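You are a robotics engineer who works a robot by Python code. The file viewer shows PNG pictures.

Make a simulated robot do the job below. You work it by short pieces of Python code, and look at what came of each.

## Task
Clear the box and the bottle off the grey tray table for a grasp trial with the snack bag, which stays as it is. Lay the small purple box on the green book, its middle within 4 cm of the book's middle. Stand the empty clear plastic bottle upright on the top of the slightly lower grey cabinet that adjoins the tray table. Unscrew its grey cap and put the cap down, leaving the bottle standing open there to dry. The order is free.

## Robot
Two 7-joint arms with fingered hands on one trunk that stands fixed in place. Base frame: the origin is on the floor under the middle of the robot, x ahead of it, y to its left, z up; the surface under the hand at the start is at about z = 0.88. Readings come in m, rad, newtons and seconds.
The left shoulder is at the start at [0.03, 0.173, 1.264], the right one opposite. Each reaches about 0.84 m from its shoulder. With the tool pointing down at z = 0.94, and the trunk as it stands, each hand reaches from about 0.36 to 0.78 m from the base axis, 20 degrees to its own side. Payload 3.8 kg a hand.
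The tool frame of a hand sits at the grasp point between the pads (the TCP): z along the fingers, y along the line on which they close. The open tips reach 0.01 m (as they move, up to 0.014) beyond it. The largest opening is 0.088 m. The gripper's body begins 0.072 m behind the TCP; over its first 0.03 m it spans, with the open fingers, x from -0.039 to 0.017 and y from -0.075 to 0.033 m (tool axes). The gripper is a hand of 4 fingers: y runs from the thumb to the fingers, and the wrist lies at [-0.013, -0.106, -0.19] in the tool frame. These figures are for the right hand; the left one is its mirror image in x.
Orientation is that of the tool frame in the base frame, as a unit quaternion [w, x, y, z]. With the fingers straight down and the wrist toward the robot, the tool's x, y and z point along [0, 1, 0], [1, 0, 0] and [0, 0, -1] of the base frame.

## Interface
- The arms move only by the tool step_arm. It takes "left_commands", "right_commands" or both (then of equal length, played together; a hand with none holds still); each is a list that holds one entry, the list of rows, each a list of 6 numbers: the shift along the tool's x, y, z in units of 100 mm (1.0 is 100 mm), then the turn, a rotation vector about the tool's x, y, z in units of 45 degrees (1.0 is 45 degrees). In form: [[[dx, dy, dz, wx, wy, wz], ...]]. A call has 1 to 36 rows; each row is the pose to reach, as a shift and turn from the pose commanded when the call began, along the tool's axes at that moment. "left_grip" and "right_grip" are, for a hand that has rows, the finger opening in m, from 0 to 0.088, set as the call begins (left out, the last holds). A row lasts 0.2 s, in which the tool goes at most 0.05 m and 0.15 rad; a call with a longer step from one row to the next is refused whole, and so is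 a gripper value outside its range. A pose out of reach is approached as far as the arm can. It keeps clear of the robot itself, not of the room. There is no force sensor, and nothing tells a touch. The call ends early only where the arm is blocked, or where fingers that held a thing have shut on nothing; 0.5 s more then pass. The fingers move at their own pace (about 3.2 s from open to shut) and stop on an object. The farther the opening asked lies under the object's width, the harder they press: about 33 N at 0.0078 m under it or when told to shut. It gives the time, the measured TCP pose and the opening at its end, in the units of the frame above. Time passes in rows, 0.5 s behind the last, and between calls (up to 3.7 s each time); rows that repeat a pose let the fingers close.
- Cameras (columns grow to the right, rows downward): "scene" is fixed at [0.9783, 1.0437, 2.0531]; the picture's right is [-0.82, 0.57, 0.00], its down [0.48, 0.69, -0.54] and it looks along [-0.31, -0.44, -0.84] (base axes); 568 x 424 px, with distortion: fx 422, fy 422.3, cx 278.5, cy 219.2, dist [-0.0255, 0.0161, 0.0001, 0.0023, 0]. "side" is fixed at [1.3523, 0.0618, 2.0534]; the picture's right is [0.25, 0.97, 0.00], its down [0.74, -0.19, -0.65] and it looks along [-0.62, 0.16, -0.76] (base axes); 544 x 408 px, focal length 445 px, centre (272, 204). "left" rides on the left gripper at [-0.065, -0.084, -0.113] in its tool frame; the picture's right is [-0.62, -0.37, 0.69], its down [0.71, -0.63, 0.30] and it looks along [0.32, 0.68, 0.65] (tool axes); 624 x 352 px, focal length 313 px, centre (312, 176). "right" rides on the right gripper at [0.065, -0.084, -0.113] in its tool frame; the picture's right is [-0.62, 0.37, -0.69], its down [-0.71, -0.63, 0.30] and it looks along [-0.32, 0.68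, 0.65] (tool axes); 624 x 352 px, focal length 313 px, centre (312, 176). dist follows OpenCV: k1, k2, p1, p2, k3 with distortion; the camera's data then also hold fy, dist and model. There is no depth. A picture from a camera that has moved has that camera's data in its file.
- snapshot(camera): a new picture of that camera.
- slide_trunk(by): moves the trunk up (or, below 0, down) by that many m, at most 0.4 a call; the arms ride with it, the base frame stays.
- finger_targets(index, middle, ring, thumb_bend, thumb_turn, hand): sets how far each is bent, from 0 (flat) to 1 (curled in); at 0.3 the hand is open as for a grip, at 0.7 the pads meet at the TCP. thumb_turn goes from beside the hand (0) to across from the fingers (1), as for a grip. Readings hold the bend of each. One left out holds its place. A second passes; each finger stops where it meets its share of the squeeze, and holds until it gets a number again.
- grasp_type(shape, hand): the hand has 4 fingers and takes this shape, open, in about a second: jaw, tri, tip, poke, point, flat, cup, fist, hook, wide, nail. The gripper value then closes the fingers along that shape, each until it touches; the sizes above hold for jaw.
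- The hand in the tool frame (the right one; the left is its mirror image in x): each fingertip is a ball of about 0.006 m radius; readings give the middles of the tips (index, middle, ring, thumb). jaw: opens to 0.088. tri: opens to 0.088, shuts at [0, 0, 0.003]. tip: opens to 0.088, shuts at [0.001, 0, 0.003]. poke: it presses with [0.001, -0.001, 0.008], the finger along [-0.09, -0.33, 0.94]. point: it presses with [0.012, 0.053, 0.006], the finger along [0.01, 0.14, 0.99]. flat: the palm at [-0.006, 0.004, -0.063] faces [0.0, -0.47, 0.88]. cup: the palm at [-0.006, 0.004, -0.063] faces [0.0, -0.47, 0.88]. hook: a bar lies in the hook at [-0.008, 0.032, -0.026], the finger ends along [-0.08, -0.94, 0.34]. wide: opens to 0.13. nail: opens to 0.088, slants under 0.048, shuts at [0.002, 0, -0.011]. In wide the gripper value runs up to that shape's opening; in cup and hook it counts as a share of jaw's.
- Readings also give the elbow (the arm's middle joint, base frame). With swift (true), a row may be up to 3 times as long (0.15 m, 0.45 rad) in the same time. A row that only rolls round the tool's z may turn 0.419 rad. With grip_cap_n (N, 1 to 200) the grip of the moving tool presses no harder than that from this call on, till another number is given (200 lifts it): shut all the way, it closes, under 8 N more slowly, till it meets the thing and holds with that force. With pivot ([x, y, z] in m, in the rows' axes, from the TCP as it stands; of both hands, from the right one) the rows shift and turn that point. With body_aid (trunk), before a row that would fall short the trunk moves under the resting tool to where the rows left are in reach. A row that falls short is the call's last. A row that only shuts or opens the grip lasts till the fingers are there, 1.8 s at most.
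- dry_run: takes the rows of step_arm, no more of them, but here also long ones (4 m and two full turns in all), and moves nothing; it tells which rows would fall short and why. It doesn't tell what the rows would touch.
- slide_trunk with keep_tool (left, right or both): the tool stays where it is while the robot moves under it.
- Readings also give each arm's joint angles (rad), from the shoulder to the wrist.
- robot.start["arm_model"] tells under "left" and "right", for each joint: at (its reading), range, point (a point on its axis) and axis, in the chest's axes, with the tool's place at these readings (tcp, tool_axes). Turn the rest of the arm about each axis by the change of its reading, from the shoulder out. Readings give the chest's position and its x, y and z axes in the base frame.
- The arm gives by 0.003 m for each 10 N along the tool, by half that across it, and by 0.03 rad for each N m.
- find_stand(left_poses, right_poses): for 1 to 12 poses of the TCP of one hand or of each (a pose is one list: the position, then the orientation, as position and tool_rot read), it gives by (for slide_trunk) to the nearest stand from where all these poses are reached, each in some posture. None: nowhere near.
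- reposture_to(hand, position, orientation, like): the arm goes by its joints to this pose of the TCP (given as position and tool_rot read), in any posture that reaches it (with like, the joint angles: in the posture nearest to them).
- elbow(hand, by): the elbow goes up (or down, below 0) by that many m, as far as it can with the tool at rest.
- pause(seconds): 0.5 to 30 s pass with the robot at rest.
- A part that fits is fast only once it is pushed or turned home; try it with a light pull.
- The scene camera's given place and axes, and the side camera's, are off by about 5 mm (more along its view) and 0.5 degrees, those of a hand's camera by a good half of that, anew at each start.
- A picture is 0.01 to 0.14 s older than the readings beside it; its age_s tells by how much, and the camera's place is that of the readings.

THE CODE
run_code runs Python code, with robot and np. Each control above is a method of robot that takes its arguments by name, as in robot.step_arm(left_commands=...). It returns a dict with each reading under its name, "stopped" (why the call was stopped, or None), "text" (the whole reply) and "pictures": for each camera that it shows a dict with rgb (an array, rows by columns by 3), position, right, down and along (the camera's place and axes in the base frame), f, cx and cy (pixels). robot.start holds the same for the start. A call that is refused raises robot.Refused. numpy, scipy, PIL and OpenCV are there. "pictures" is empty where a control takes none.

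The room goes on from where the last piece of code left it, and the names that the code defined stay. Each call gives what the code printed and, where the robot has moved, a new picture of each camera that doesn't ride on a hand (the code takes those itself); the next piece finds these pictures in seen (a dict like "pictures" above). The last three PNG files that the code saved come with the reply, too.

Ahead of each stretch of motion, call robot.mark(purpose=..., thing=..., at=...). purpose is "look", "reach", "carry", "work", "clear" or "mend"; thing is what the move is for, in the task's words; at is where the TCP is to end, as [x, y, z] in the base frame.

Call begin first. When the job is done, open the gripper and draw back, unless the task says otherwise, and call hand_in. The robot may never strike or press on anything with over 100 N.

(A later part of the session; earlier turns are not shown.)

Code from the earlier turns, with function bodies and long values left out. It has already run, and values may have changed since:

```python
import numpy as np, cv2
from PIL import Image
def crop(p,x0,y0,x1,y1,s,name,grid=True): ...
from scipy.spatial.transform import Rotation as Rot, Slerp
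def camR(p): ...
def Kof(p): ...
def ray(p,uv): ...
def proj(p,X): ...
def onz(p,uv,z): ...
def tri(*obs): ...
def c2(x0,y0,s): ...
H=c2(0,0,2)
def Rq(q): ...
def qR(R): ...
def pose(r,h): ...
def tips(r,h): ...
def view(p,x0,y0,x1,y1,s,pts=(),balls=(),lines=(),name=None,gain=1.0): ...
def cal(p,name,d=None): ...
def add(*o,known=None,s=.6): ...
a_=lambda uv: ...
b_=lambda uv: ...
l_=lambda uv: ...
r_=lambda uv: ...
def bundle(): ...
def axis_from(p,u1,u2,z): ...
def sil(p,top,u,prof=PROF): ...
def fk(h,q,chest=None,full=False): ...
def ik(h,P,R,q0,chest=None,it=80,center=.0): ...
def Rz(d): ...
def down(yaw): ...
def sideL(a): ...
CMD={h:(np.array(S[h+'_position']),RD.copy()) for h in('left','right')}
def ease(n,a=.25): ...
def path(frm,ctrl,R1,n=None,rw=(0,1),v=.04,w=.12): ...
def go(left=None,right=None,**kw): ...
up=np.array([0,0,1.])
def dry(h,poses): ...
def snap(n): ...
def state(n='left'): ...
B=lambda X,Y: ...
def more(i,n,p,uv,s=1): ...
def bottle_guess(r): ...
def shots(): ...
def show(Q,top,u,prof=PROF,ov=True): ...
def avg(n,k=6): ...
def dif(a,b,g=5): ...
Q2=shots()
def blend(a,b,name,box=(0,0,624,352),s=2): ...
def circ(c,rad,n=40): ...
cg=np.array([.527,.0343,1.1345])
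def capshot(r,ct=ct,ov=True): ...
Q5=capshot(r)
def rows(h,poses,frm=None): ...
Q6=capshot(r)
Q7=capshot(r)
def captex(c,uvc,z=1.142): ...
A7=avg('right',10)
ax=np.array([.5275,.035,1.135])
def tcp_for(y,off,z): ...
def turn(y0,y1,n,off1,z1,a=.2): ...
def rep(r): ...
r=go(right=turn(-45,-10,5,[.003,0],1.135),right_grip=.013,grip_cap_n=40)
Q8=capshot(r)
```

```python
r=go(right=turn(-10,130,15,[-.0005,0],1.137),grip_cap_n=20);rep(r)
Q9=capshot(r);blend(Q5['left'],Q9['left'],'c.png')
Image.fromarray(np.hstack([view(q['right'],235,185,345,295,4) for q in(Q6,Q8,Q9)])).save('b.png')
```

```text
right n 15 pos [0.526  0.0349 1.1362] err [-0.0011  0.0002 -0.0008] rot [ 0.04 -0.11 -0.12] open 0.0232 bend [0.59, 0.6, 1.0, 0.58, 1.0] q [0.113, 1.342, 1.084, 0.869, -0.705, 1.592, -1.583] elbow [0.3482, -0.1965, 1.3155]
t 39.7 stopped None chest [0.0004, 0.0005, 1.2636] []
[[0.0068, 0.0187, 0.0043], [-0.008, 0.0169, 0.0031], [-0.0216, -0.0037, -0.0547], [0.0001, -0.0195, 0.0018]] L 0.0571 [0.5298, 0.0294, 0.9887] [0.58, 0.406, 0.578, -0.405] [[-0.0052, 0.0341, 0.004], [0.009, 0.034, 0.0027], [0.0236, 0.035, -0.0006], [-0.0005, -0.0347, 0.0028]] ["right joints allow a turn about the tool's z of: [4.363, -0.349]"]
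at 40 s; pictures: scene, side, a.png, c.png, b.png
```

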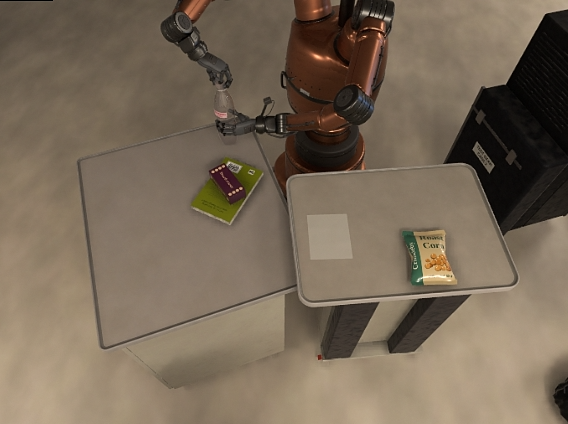

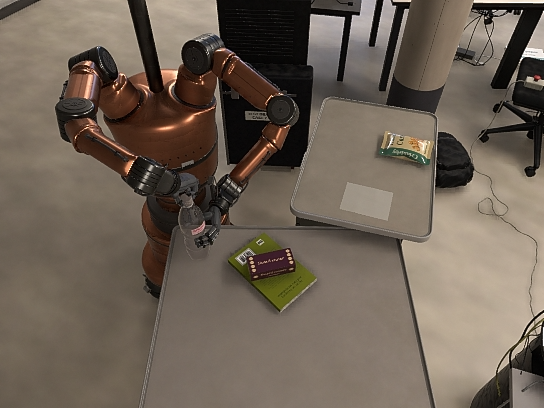

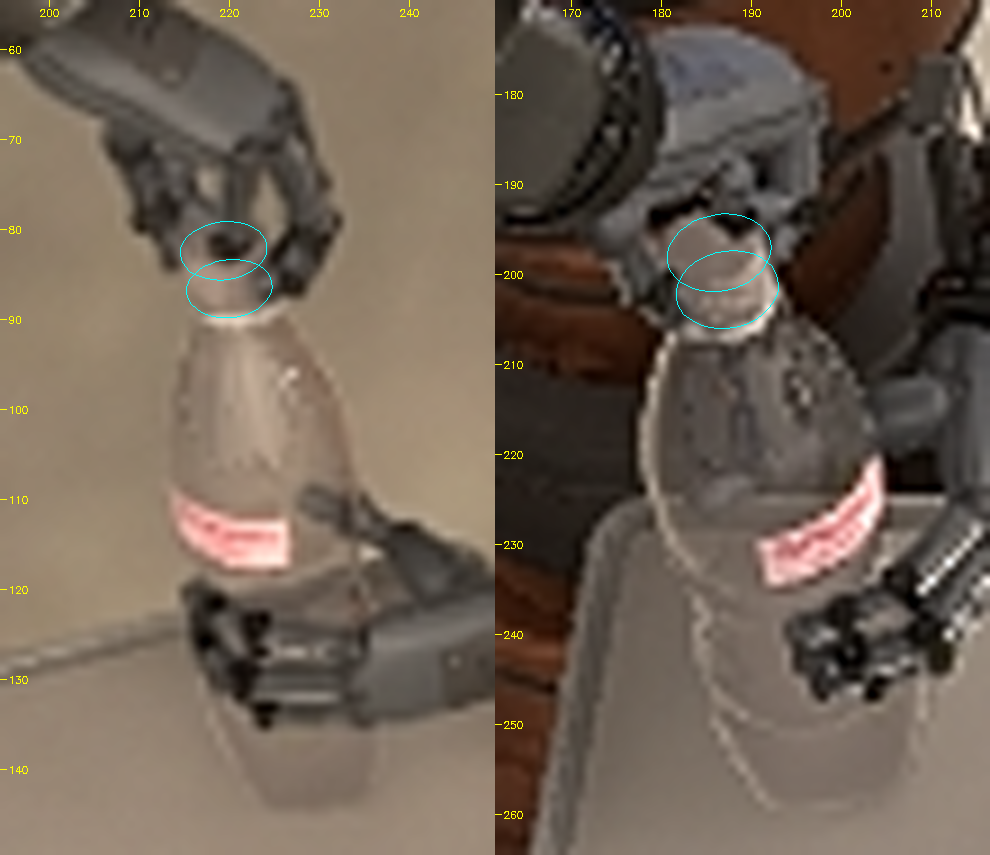

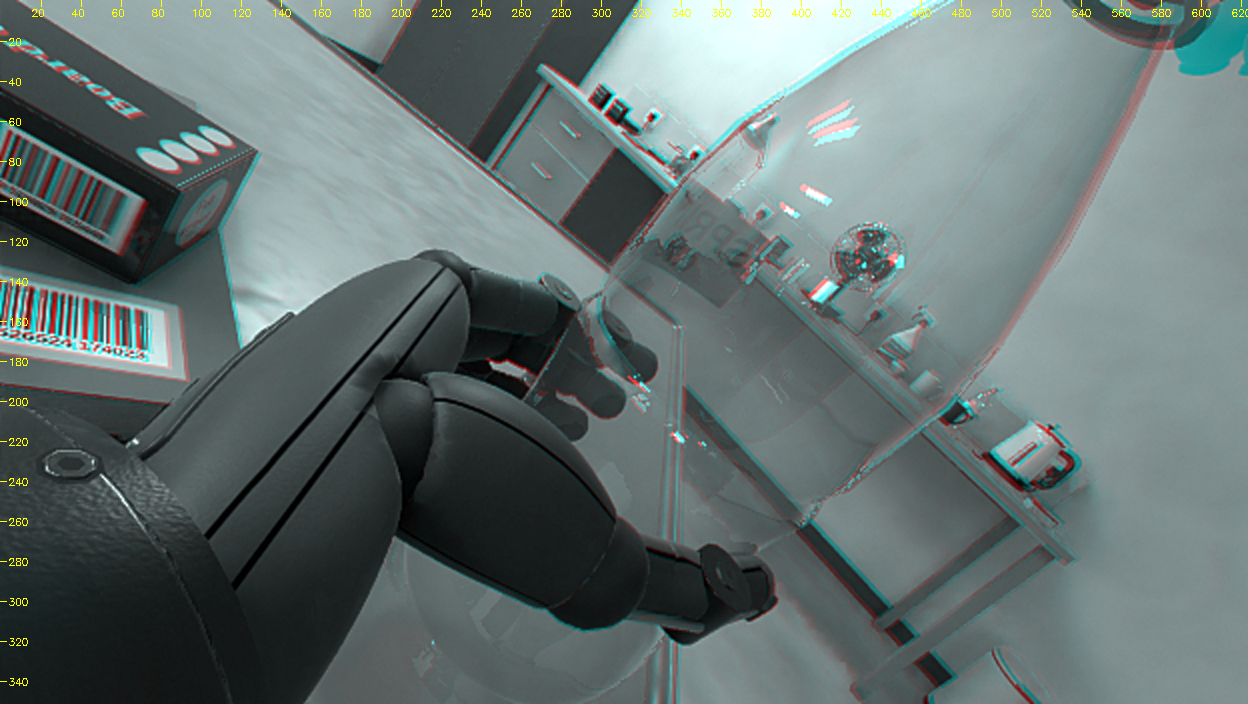

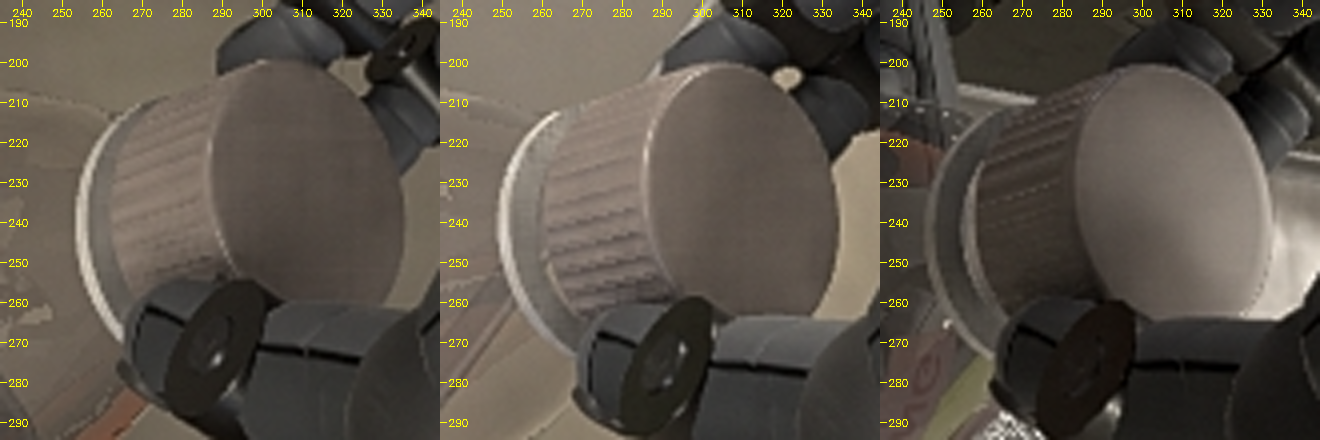

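```python
robot.mark(purpose='work',thing='grey cap',at=[.5275,.035,1.139])
r=go(right=[CMD['right']],right_grip=.046)
Q10=capshot(r)
r=go(right=turn(130,-90,16,[0,0],1.1365));rep(r)
Q11=capshot(r)
Image.fromarray(np.hstack([view(q['right'],235,185,345,295,4) for q in(Q5,Q10,Q11)])).save('c.png')
```

```text
right n 1 pos [0.5265 0.0348 1.1358] err [-0.0006  0.0001 -0.0012] rot [ 0.04 -0.11 -0.12] open 0.047 bend [0.49, 0.49, 0.95, 0.48, 1.0] q [0.112, 1.342, 1.084, 0.867, -0.705, 1.592, -1.583] elbow [0.3482, -0.1965, 1.3155]
t 41.1 stopped None chest [0.0005, 0.0005, 1.2636] []
right n 16 pos [0.5273 0.0346 1.1368] err [-0.0002 -0.0004  0.0003] rot [ 0.23 -0.11 -0.  ] open 0.0465 bend [0.49, 0.49, 0.95, 0.48, 1.0] q [-0.726, 1.206, -0.332, 0.977, -0.513, 1.555, 2.253] elbow [0.2737, -0.0153, 1.4107]
t 44.7 stopped None chest [0.0004, 0.0006, 1.2636] []
[[0.0069, 0.029, 0.0034], [-0.007, 0.0293, 0.0031], [-0.0214, -0.0058, -0.0462], [-0.0001, -0.0303, 0.0027]] L 0.0566 [0.5304, 0.0313, 0.988] [0.579, 0.405, 0.58, -0.405] [[-0.0052, 0.0341, 0.004], [0.0079, 0.0327, 0.0028], [0.0236, 0.035, -0.0006], [-0.0005, -0.0347, 0.0028]] ["right joints allow a turn about the tool's z of: [0.524, -4.189]"]
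at 45 s; pictures: scene, side, a.png, b.png, c.png
```

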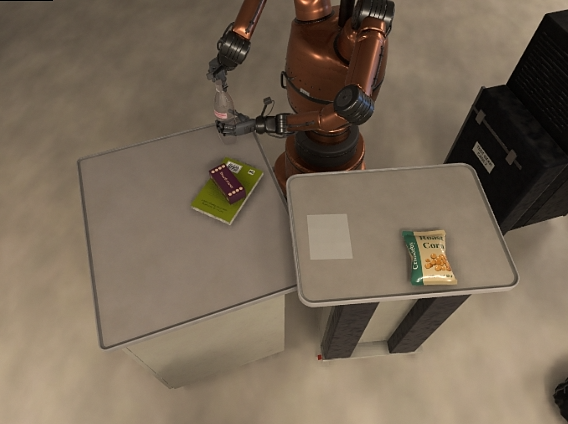

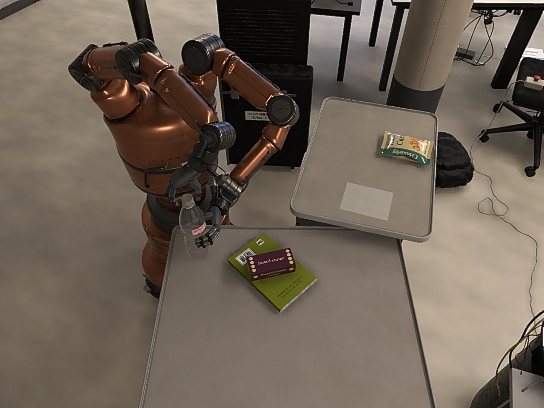

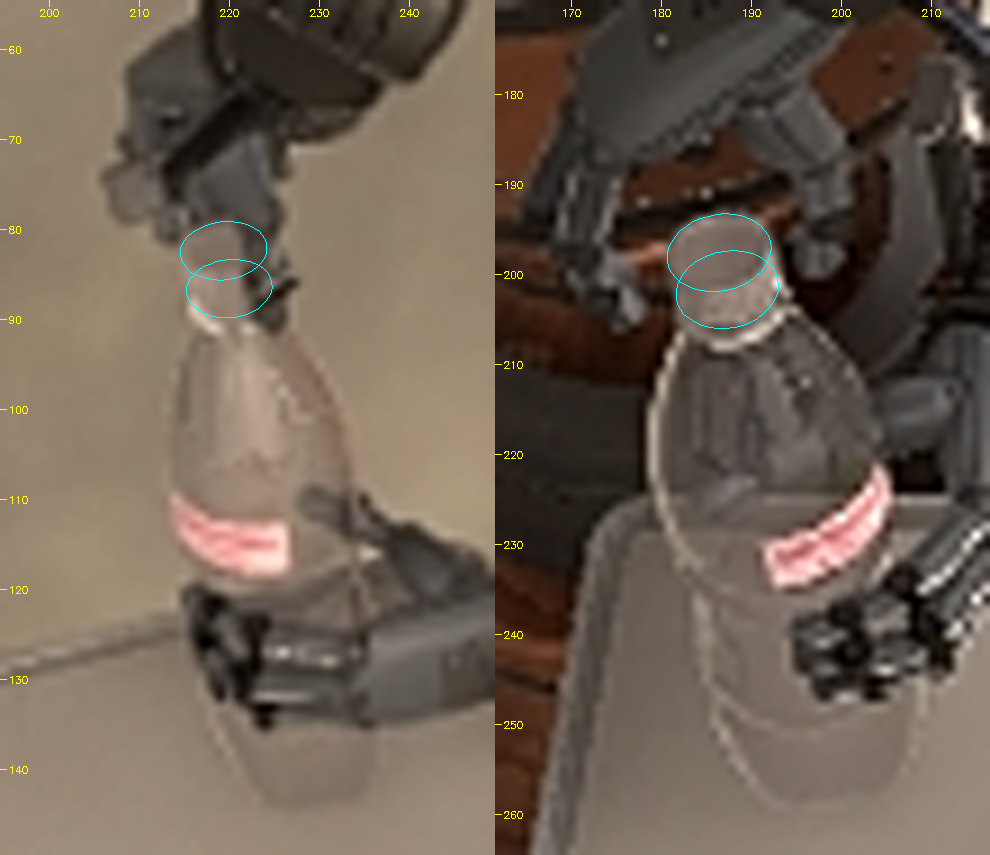

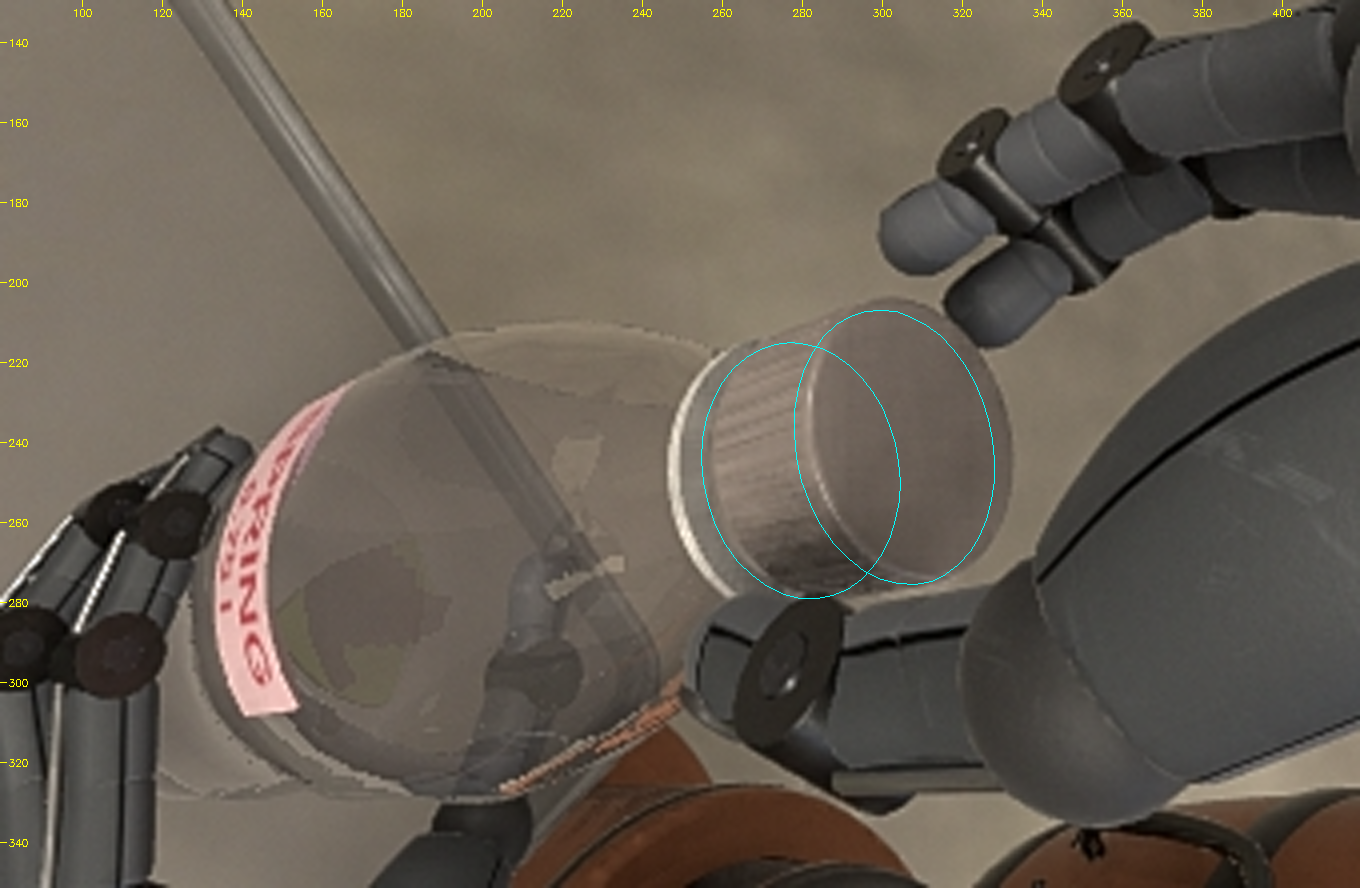

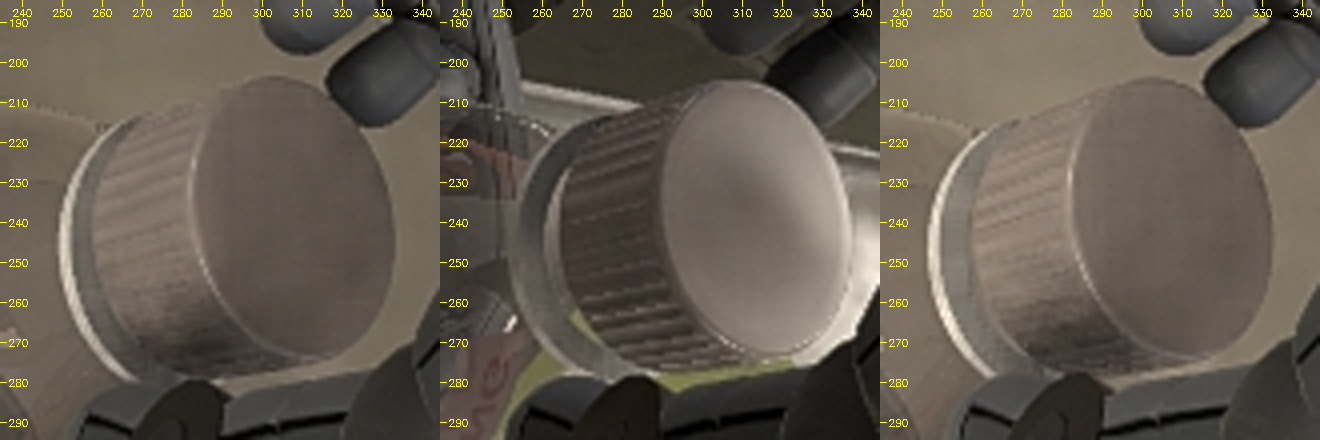

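```python
robot.mark(purpose='work',thing='grey cap',at=[.528,.0355,1.141])
r=go(right=[CMD['right']],right_grip=.016,grip_cap_n=18);rep(r)
Q12=capshot(r)
ax=np.array([.528,.0355,1.135])
r=go(right=turn(-90,130,20,[-.0003,0],1.141));rep(r)
Q13=capshot(r)
Image.fromarray(np.hstack([view(q['right'],235,185,345,295,4) for q in(Q9,Q12,Q13)])).save('c.png')
```

```text
right n 1 pos [0.5273 0.0345 1.1363] err [-0.0002 -0.0005 -0.0002] rot [ 0.11 -0.11  0.23] open 0.0238 bend [0.59, 0.6, 0.99, 0.58, 1.0] q [-0.726, 1.206, -0.33, 0.981, -0.517, 1.552, 2.251] elbow [0.2737, -0.0153, 1.4107]
t 46.0 stopped None chest [0.0004, 0.0006, 1.2636] []
[[0.0077, 0.0181, 0.0032], [-0.0077, 0.0177, 0.0025], [-0.0208, -0.0063, -0.0506], [-0.0004, -0.0192, 0.0015]] L 0.0564 [0.529, 0.0309, 0.9879] [0.579, 0.405, 0.58, -0.405] [[-0.0052, 0.0341, 0.004], [0.0088, 0.0328, 0.0028], [0.0236, 0.035, -0.0006], [-0.0005, -0.0347, 0.0028]] ["right joints allow a turn about the tool's z of: [0.524, -4.189]"]
right n 20 pos [0.5282 0.0359 1.141 ] err [0.0004 0.0006 0.    ] rot [0.47 0.05 0.35] open 0.0227 bend [0.59, 0.6, 1.0, 0.58, 1.0] q [0.099, 1.342, 1.079, 0.838, -0.693, 1.613, -1.597] elbow [0.3479, -0.1927, 1.3153]
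t 50.5 stopped None chest [0.0003, 0.0004, 1.2636] []
[[0.0065, 0.0177, 0.0031], [-0.0065, 0.0175, 0.0036], [-0.0208, -0.0037, -0.0545], [0.0018, -0.0191, 0.002]] L 0.0561 [0.5289, 0.0313, 0.988] [0.579, 0.405, 0.58, -0.406] [[-0.0052, 0.0341, 0.004], [0.0088, 0.0328, 0.0028], [0.0235, 0.0348, 0.0011], [-0.0002, -0.0348, 0.0029]] ["right joints allow a turn about the tool's z of: [4.189, -0.349]"]
at 50 s; pictures: scene, side, a.png, b.png, c.png
```

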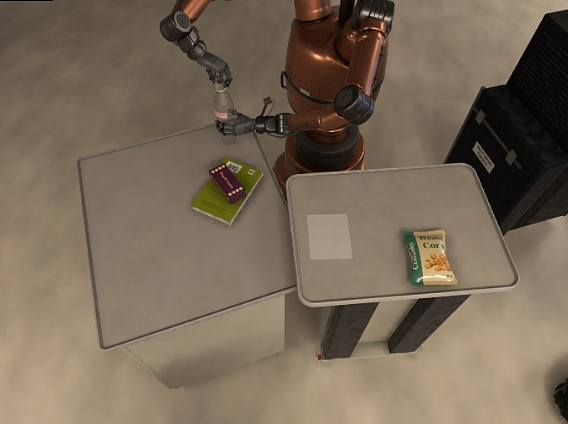

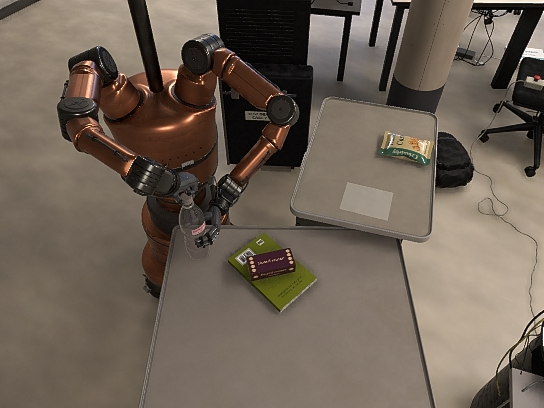

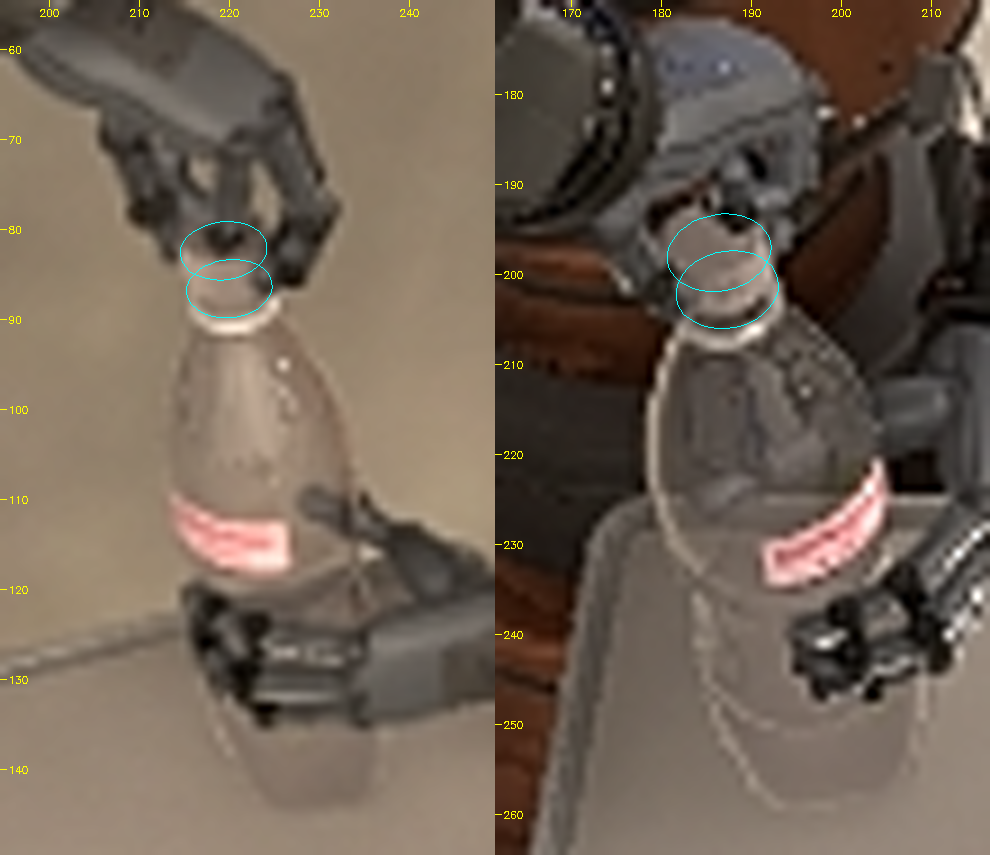

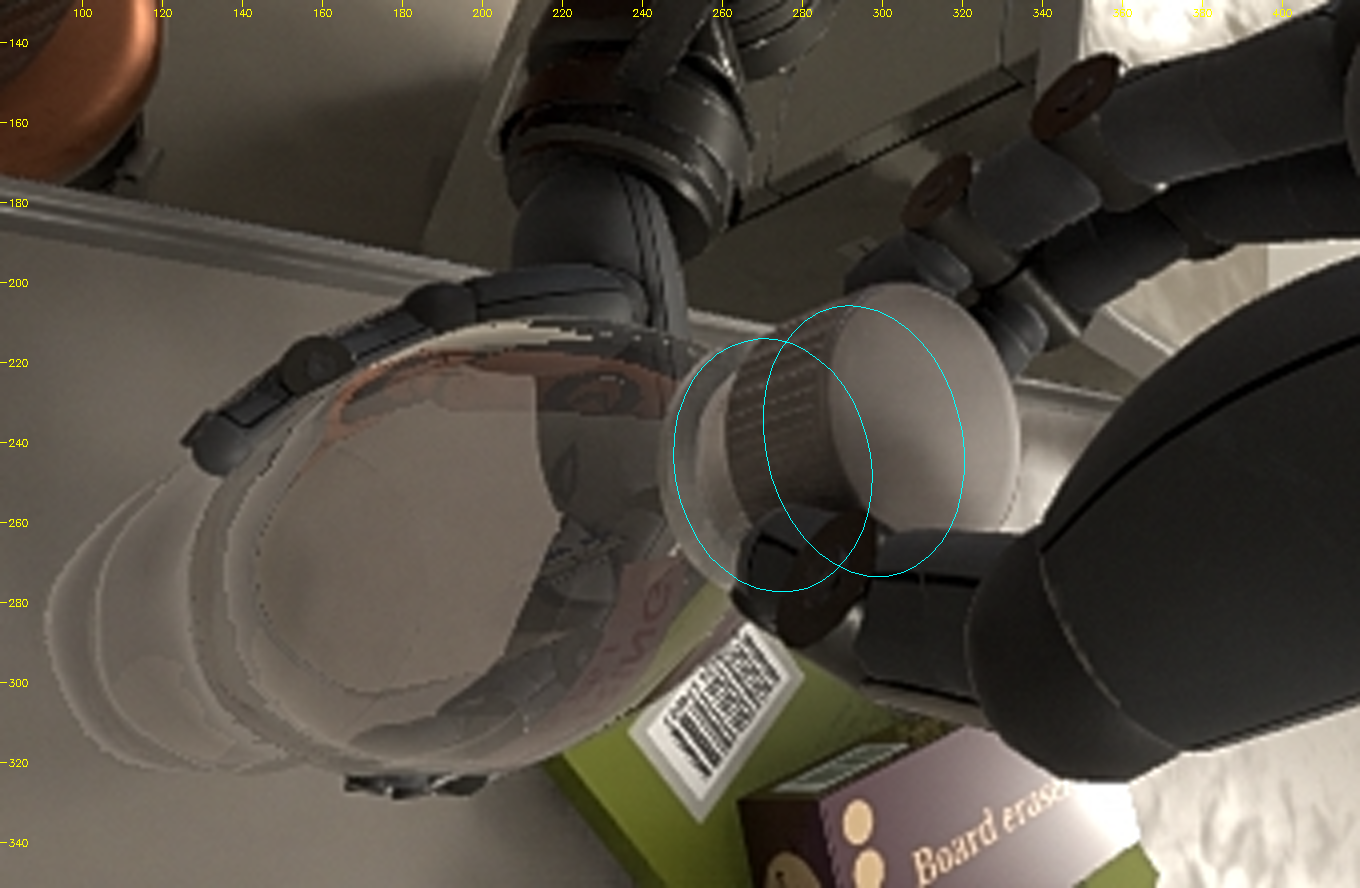

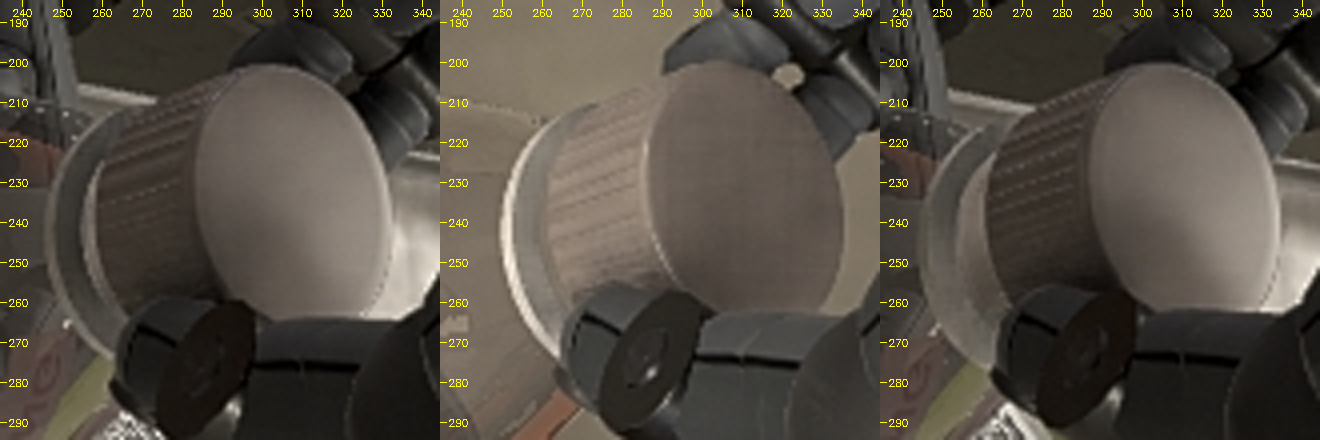

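```python
capSpot=np.array([.635,-.005,.89])
robot.mark(purpose='carry',thing='grey cap',at=capSpot.tolist())
r=go(right=path(CMD['right'],[CMD['right'][0]+.006*up],down(130),n=2));rep(r)
Q14=capshot(r)
Image.fromarray(np.hstack([view(q['right'],225,185,345,295,4) for q in(Q13,Q14)])).save('c.png')
```

```text
right n 2 pos [0.5278 0.0349 1.1476] err [ 0.     -0.0004  0.0006] rot [ 0.32  0.12 -0.01] open 0.0227 bend [0.59, 0.6, 1.0, 0.58, 1.0] q [0.093, 1.333, 1.079, 0.831, -0.688, 1.621, -1.592] elbow [0.3488, -0.1917, 1.3198]
t 51.1 stopped None chest [0.0003, 0.0006, 1.2636] []
[[0.0065, 0.0177, 0.0031], [-0.0065, 0.0175, 0.0036], [-0.0208, -0.0037, -0.0545], [0.0018, -0.0191, 0.002]] L 0.0561 [0.5289, 0.0314, 0.988] [0.579, 0.405, 0.58, -0.406] [[-0.0052, 0.0341, 0.004], [0.0088, 0.0328, 0.0028], [0.0235, 0.0348, 0.0011], [-0.0002, -0.0348, 0.0029]] ["right joints allow a turn about the tool's z of: [4.189, -0.349]"]
at 51 s; pictures: scene, side, a.png, b.png, c.png
```

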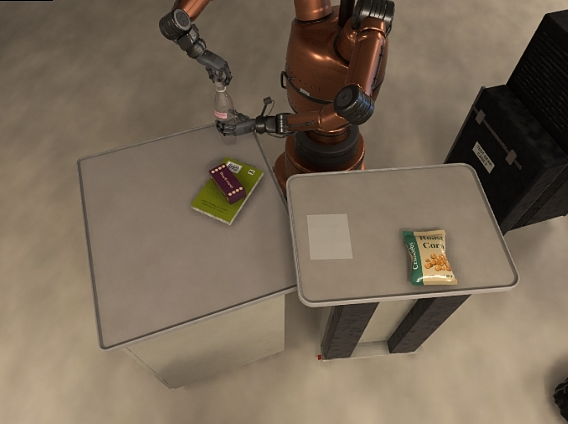

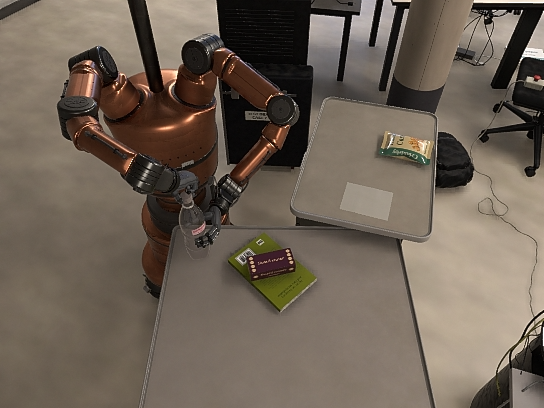

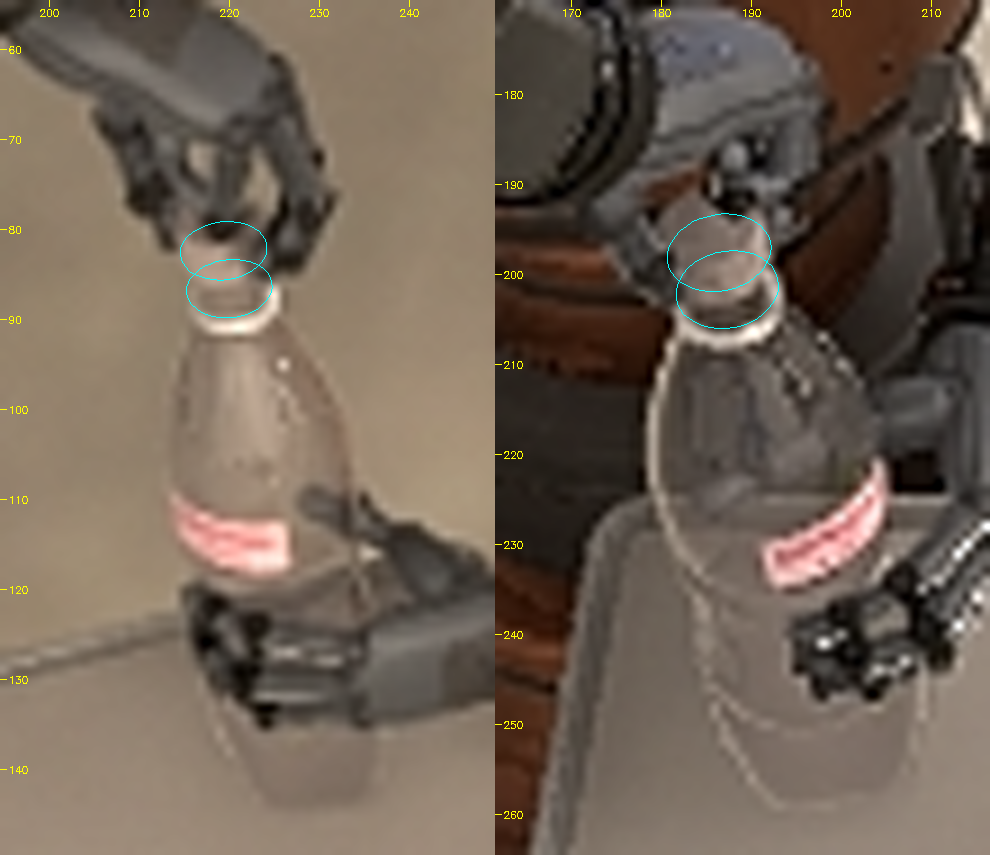

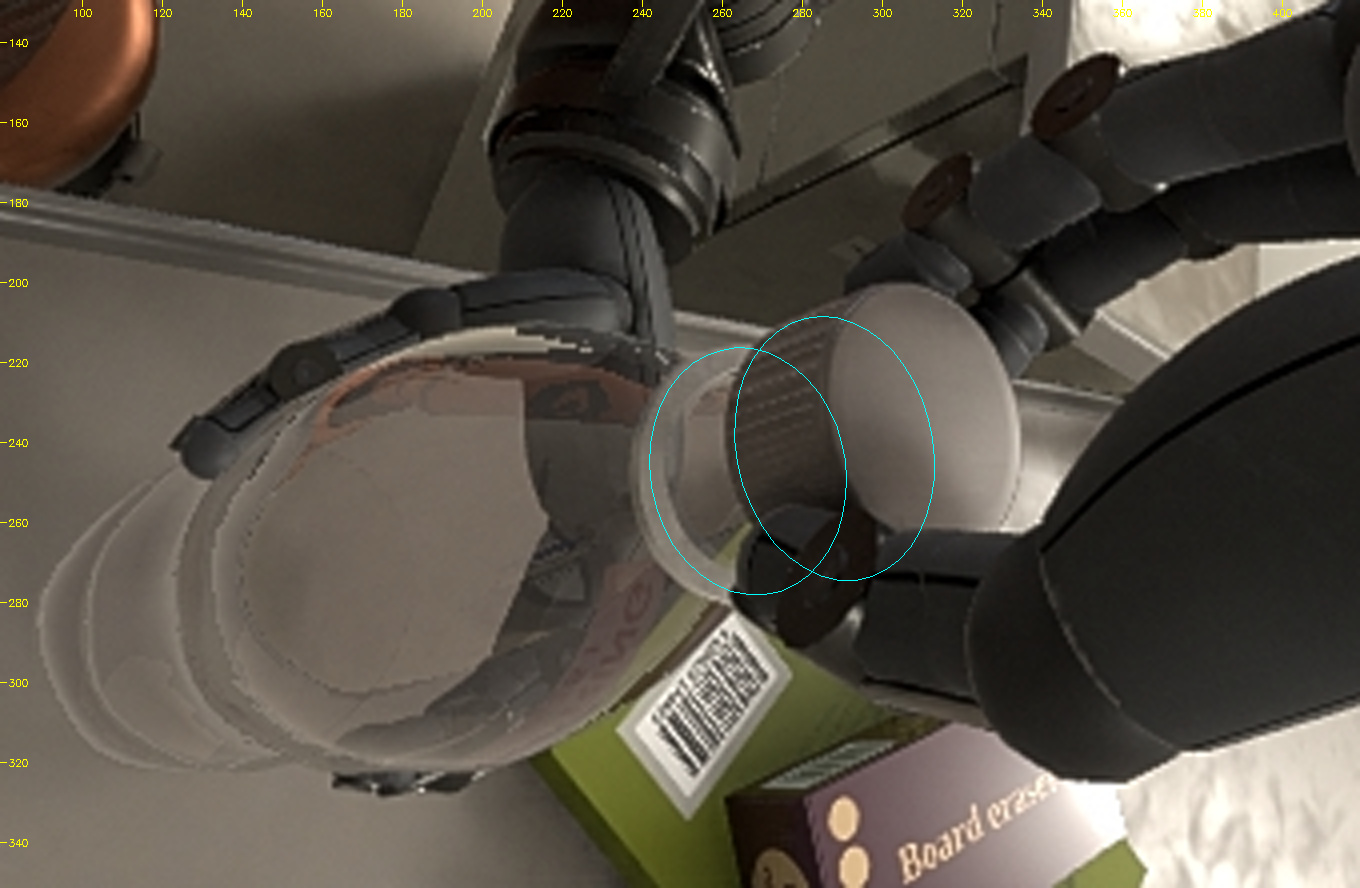

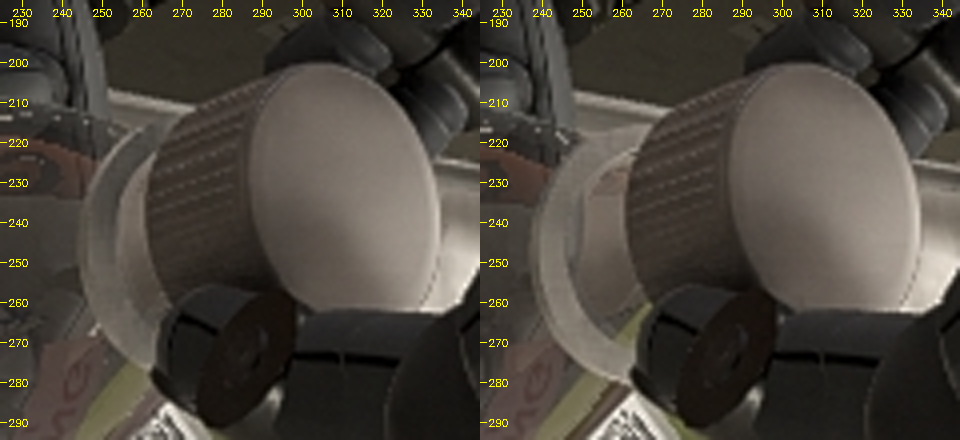

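```python
e1,e2=onz(Q2['right'],H(18,0),.88),onz(Q2['right'],H(333,452),.88);print(e1,e2)
d=(e1-e2)/np.linalg.norm(e1-e2);nrm=np.array([-d[1],d[0],0])
capSpot=np.array([.64,-.018,.889]);yc=63;print('from inner rim',(capSpot-e2)@nrm)
p0=CMD['right'][0]
ps=path(CMD['right'],[p0+.045*up,[.63,-.03,1.19],capSpot+np.array([0,-.003,.15]),capSpot+.012*up],down(yc),rw=(.06,.6),v=.035)
dry('right',ps+[(capSpot,down(yc))])
for p,R in ps:
    cam=p+R@[.069,-.093,-.121];w=p+R@[-.013,-.106,-.19];kn=p+R@[.02,.055,-.05]
    print(p,'tcp',np.linalg.norm((p-ax)[:2]).round(3),'cam',np.linalg.norm((cam-ax)[:2]).round(3),cam[2].round(3),'knuckle',kn,'reach',np.linalg.norm(w-[.03,-.173,1.264]).round(3))
pl,Rl=pose(r,'left');print([pl+Rl@v for v in([0,.045,.005],[0,.055,-.02],[0,.06,-.045])])
```

```text
[ 0.8399 -0.1363  0.88  ] [ 0.53   -0.0584  0.88  ]
from inner rim 0.06598345523378528
every row is in reach
[0.5278 0.0353 1.149 ] tcp 0.0 cam 0.116 1.27 knuckle [0.4771 0.0646 1.199 ] reach 0.596
[0.5282 0.035  1.155 ] tcp 0.001 cam 0.116 1.276 knuckle [0.4775 0.0643 1.205 ] reach 0.597
[0.5301 0.0338 1.1642] tcp 0.003 cam 0.118 1.285 knuckle [0.4795 0.0631 1.2142] reach 0.6
[0.5355 0.0303 1.1751] tcp 0.009 cam 0.122 1.296 knuckle [0.4853 0.0604 1.2251] reach 0.605
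[0.5457 0.0238 1.1842] tcp 0.021 cam 0.129 1.305 knuckle [0.4972 0.0565 1.2342] reach 0.611
[0.5593 0.0152 1.1893] tcp 0.037 cam 0.137 1.31 knuckle [0.5133 0.0514 1.2393] reach 0.616
[0.5742 0.0056 1.191 ] tcp 0.055 cam 0.146 1.312 knuckle [0.5318 0.046  1.241 ] reach 0.621
[ 0.5893 -0.0039  1.1899] tcp 0.073 cam 0.153 1.311 knuckle [0.5514 0.0407 1.2399] reach 0.624
[ 0.604  -0.0128  1.1846] tcp 0.09 cam 0.158 1.306 knuckle [0.5713 0.0358 1.2346] reach 0.625
[ 0.6165 -0.0197  1.1739] tcp 0.104 cam 0.159 1.295 knuckle [0.5898 0.0324 1.2239] reach 0.623
[ 0.6255 -0.024   1.159 ] tcp 0.114 cam 0.156 1.28 knuckle [0.6051 0.0309 1.209 ] reach 0.617
[ 0.6311 -0.0258  1.1421] tcp 0.12 cam 0.148 1.263 knuckle [0.6171 0.031  1.1921] reach 0.608
[ 0.6341 -0.0259  1.1244] tcp 0.123 cam 0.139 1.245 knuckle [0.6263 0.0321 1.1744] reach 0.598
[ 0.6355 -0.025   1.1065] tcp 0.123 cam 0.129 1.228 knuckle [0.6333 0.0334 1.1565] reach 0.588
[ 0.6365 -0.0241  1.0886] tcp 0.124 cam 0.119 1.21 knuckle [0.6391 0.0344 1.1386] reach 0.58
[ 0.6373 -0.0232  1.0707] tcp 0.124 cam 0.112 1.192 knuckle [0.6436 0.0349 1.1207] reach 0.574
[ 0.6379 -0.0225  1.0527] tcp 0.124 cam 0.11 1.174 knuckle [0.6451 0.0356 1.1027] reach 0.574
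[ 0.6385 -0.0218  1.0348] tcp 0.124 cam 0.109 1.156 knuckle [0.6456 0.0363 1.0848] reach 0.576
[ 0.6389 -0.0211  1.0168] tcp 0.125 cam 0.108 1.138 knuckle [0.646  0.0369 1.0668] reach 0.578
[ 0.6392 -0.0206  0.9989] tcp 0.125 cam 0.108 1.12 knuckle [0.6464 0.0375 1.0489] reach 0.58
[ 0.6395 -0.02    0.9809] tcp 0.125 cam 0.107 1.102 knuckle [0.6467 0.0381 1.0309] reach 0.583
[ 0.6397 -0.0195  0.9631] tcp 0.125 cam 0.107 1.084 knuckle [0.6469 0.0386 1.0131] reach 0.586
[ 0.6399 -0.0191  0.9462] tcp 0.124 cam 0.106 1.067 knuckle [0.647  0.039  0.9962] reach 0.59
[ 0.6399 -0.0187  0.931 ] tcp 0.124 cam 0.106 1.052 knuckle [0.6471 0.0394 0.981 ] reach 0.593
[ 0.64   -0.0184  0.9184] tcp 0.124 cam 0.106 1.039 knuckle [0.6471 0.0397 0.9684] reach 0.597
[ 0.64   -0.0182  0.9089] tcp 0.124 cam 0.106 1.03 knuckle [0.6471 0.0399 0.9589] reach 0.599
[ 0.64  -0.018  0.903] tcp 0.124 cam 0.105 1.024 knuckle [0.6471 0.04   0.953 ] reach 0.601
[ 0.64  -0.018  0.901] tcp 0.124 cam 0.105 1.022 knuckle [0.6471 0.0401 0.951 ] reach 0.601
[array([0.5729, 0.0421, 0.9879]), array([0.5737, 0.069 , 0.9879]), array([0.5699, 0.0942, 0.9879])]
at 51 s; pictures: scene, side
```

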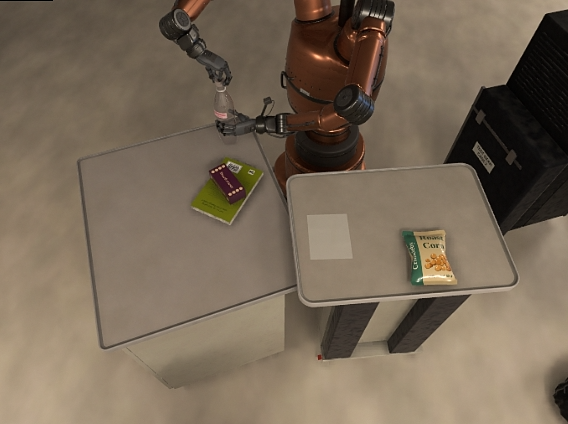

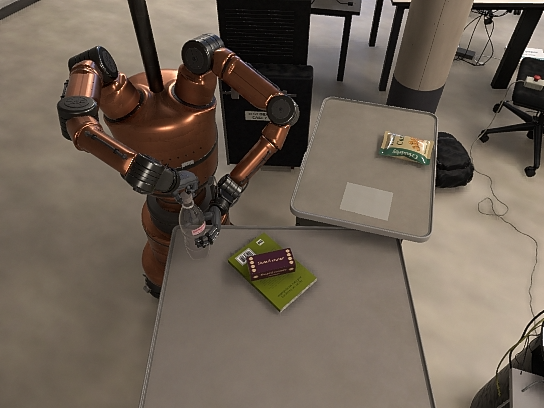

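```python
ps=path(CMD['right'],[p0+.04*up,[.63,-.03,1.185],capSpot+np.array([0,-.003,.15]),capSpot+.012*up],down(yc),rw=(.02,.45),v=.035,w=.145)
print(len(ps),max(np.linalg.norm(p+R@[-.013,-.106,-.19]-[.03,-.173,1.264]) for p,R in ps))
robot.mark(purpose='carry',thing='grey cap',at=capSpot.tolist())
r=go(right=ps);rep(r)
Q15={n:avg(n,4) for n in('scene','side','left','right')}
p,R=pose(r,'right');cb=p-.0093*up;ls=[circ(cb,.0157),circ(cb+.017*up,.0155),circ(np.r_[cb[:2],.879],.0157)]
Image.fromarray(np.hstack([view(Q15['scene'],170,70,260,160,7,gain=1.4),view(Q15['side'],140,185,230,275+20,7,gain=1.4)[-630:]])).save('a.png')
view(Q15['right'],0,0,624,352,2,lines=ls,name='b.png');view(Q15['left'],0,0,624,352,2,lines=ls,name='c.png',gain=1.3);
```

```text
29 0.6014750667721225
right n 29 pos [ 0.6402 -0.0176  0.9014] err [0.0002 0.0004 0.0004] rot [0.05 0.22 0.18] open 0.022 bend [0.59, 0.6, 1.0, 0.59, 1.0] q [0.293, 1.632, 0.826, 0.77, -0.833, 0.698, -0.934] elbow [0.3452, -0.2237, 1.2003]
t 57.3 stopped None chest [0.0004, 0.0005, 1.2632] []
[[0.0065, 0.0177, 0.0031], [-0.0065, 0.0175, 0.0036], [-0.0208, -0.0037, -0.0545], [0.0002, -0.0187, 0.0034]] L 0.0554 [0.5304, 0.0291, 0.9881] [0.579, 0.405, 0.58, -0.405] [[-0.0052, 0.0341, 0.004], [0.0088, 0.0328, 0.0028], [0.0235, 0.0348, 0.0011], [-0.0011, -0.0353, 0.0018]] ["right joints allow a turn about the tool's z of: [0.349, -0.175]"]
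at 57 s; pictures: scene, side, a.png, b.png, c.png
```

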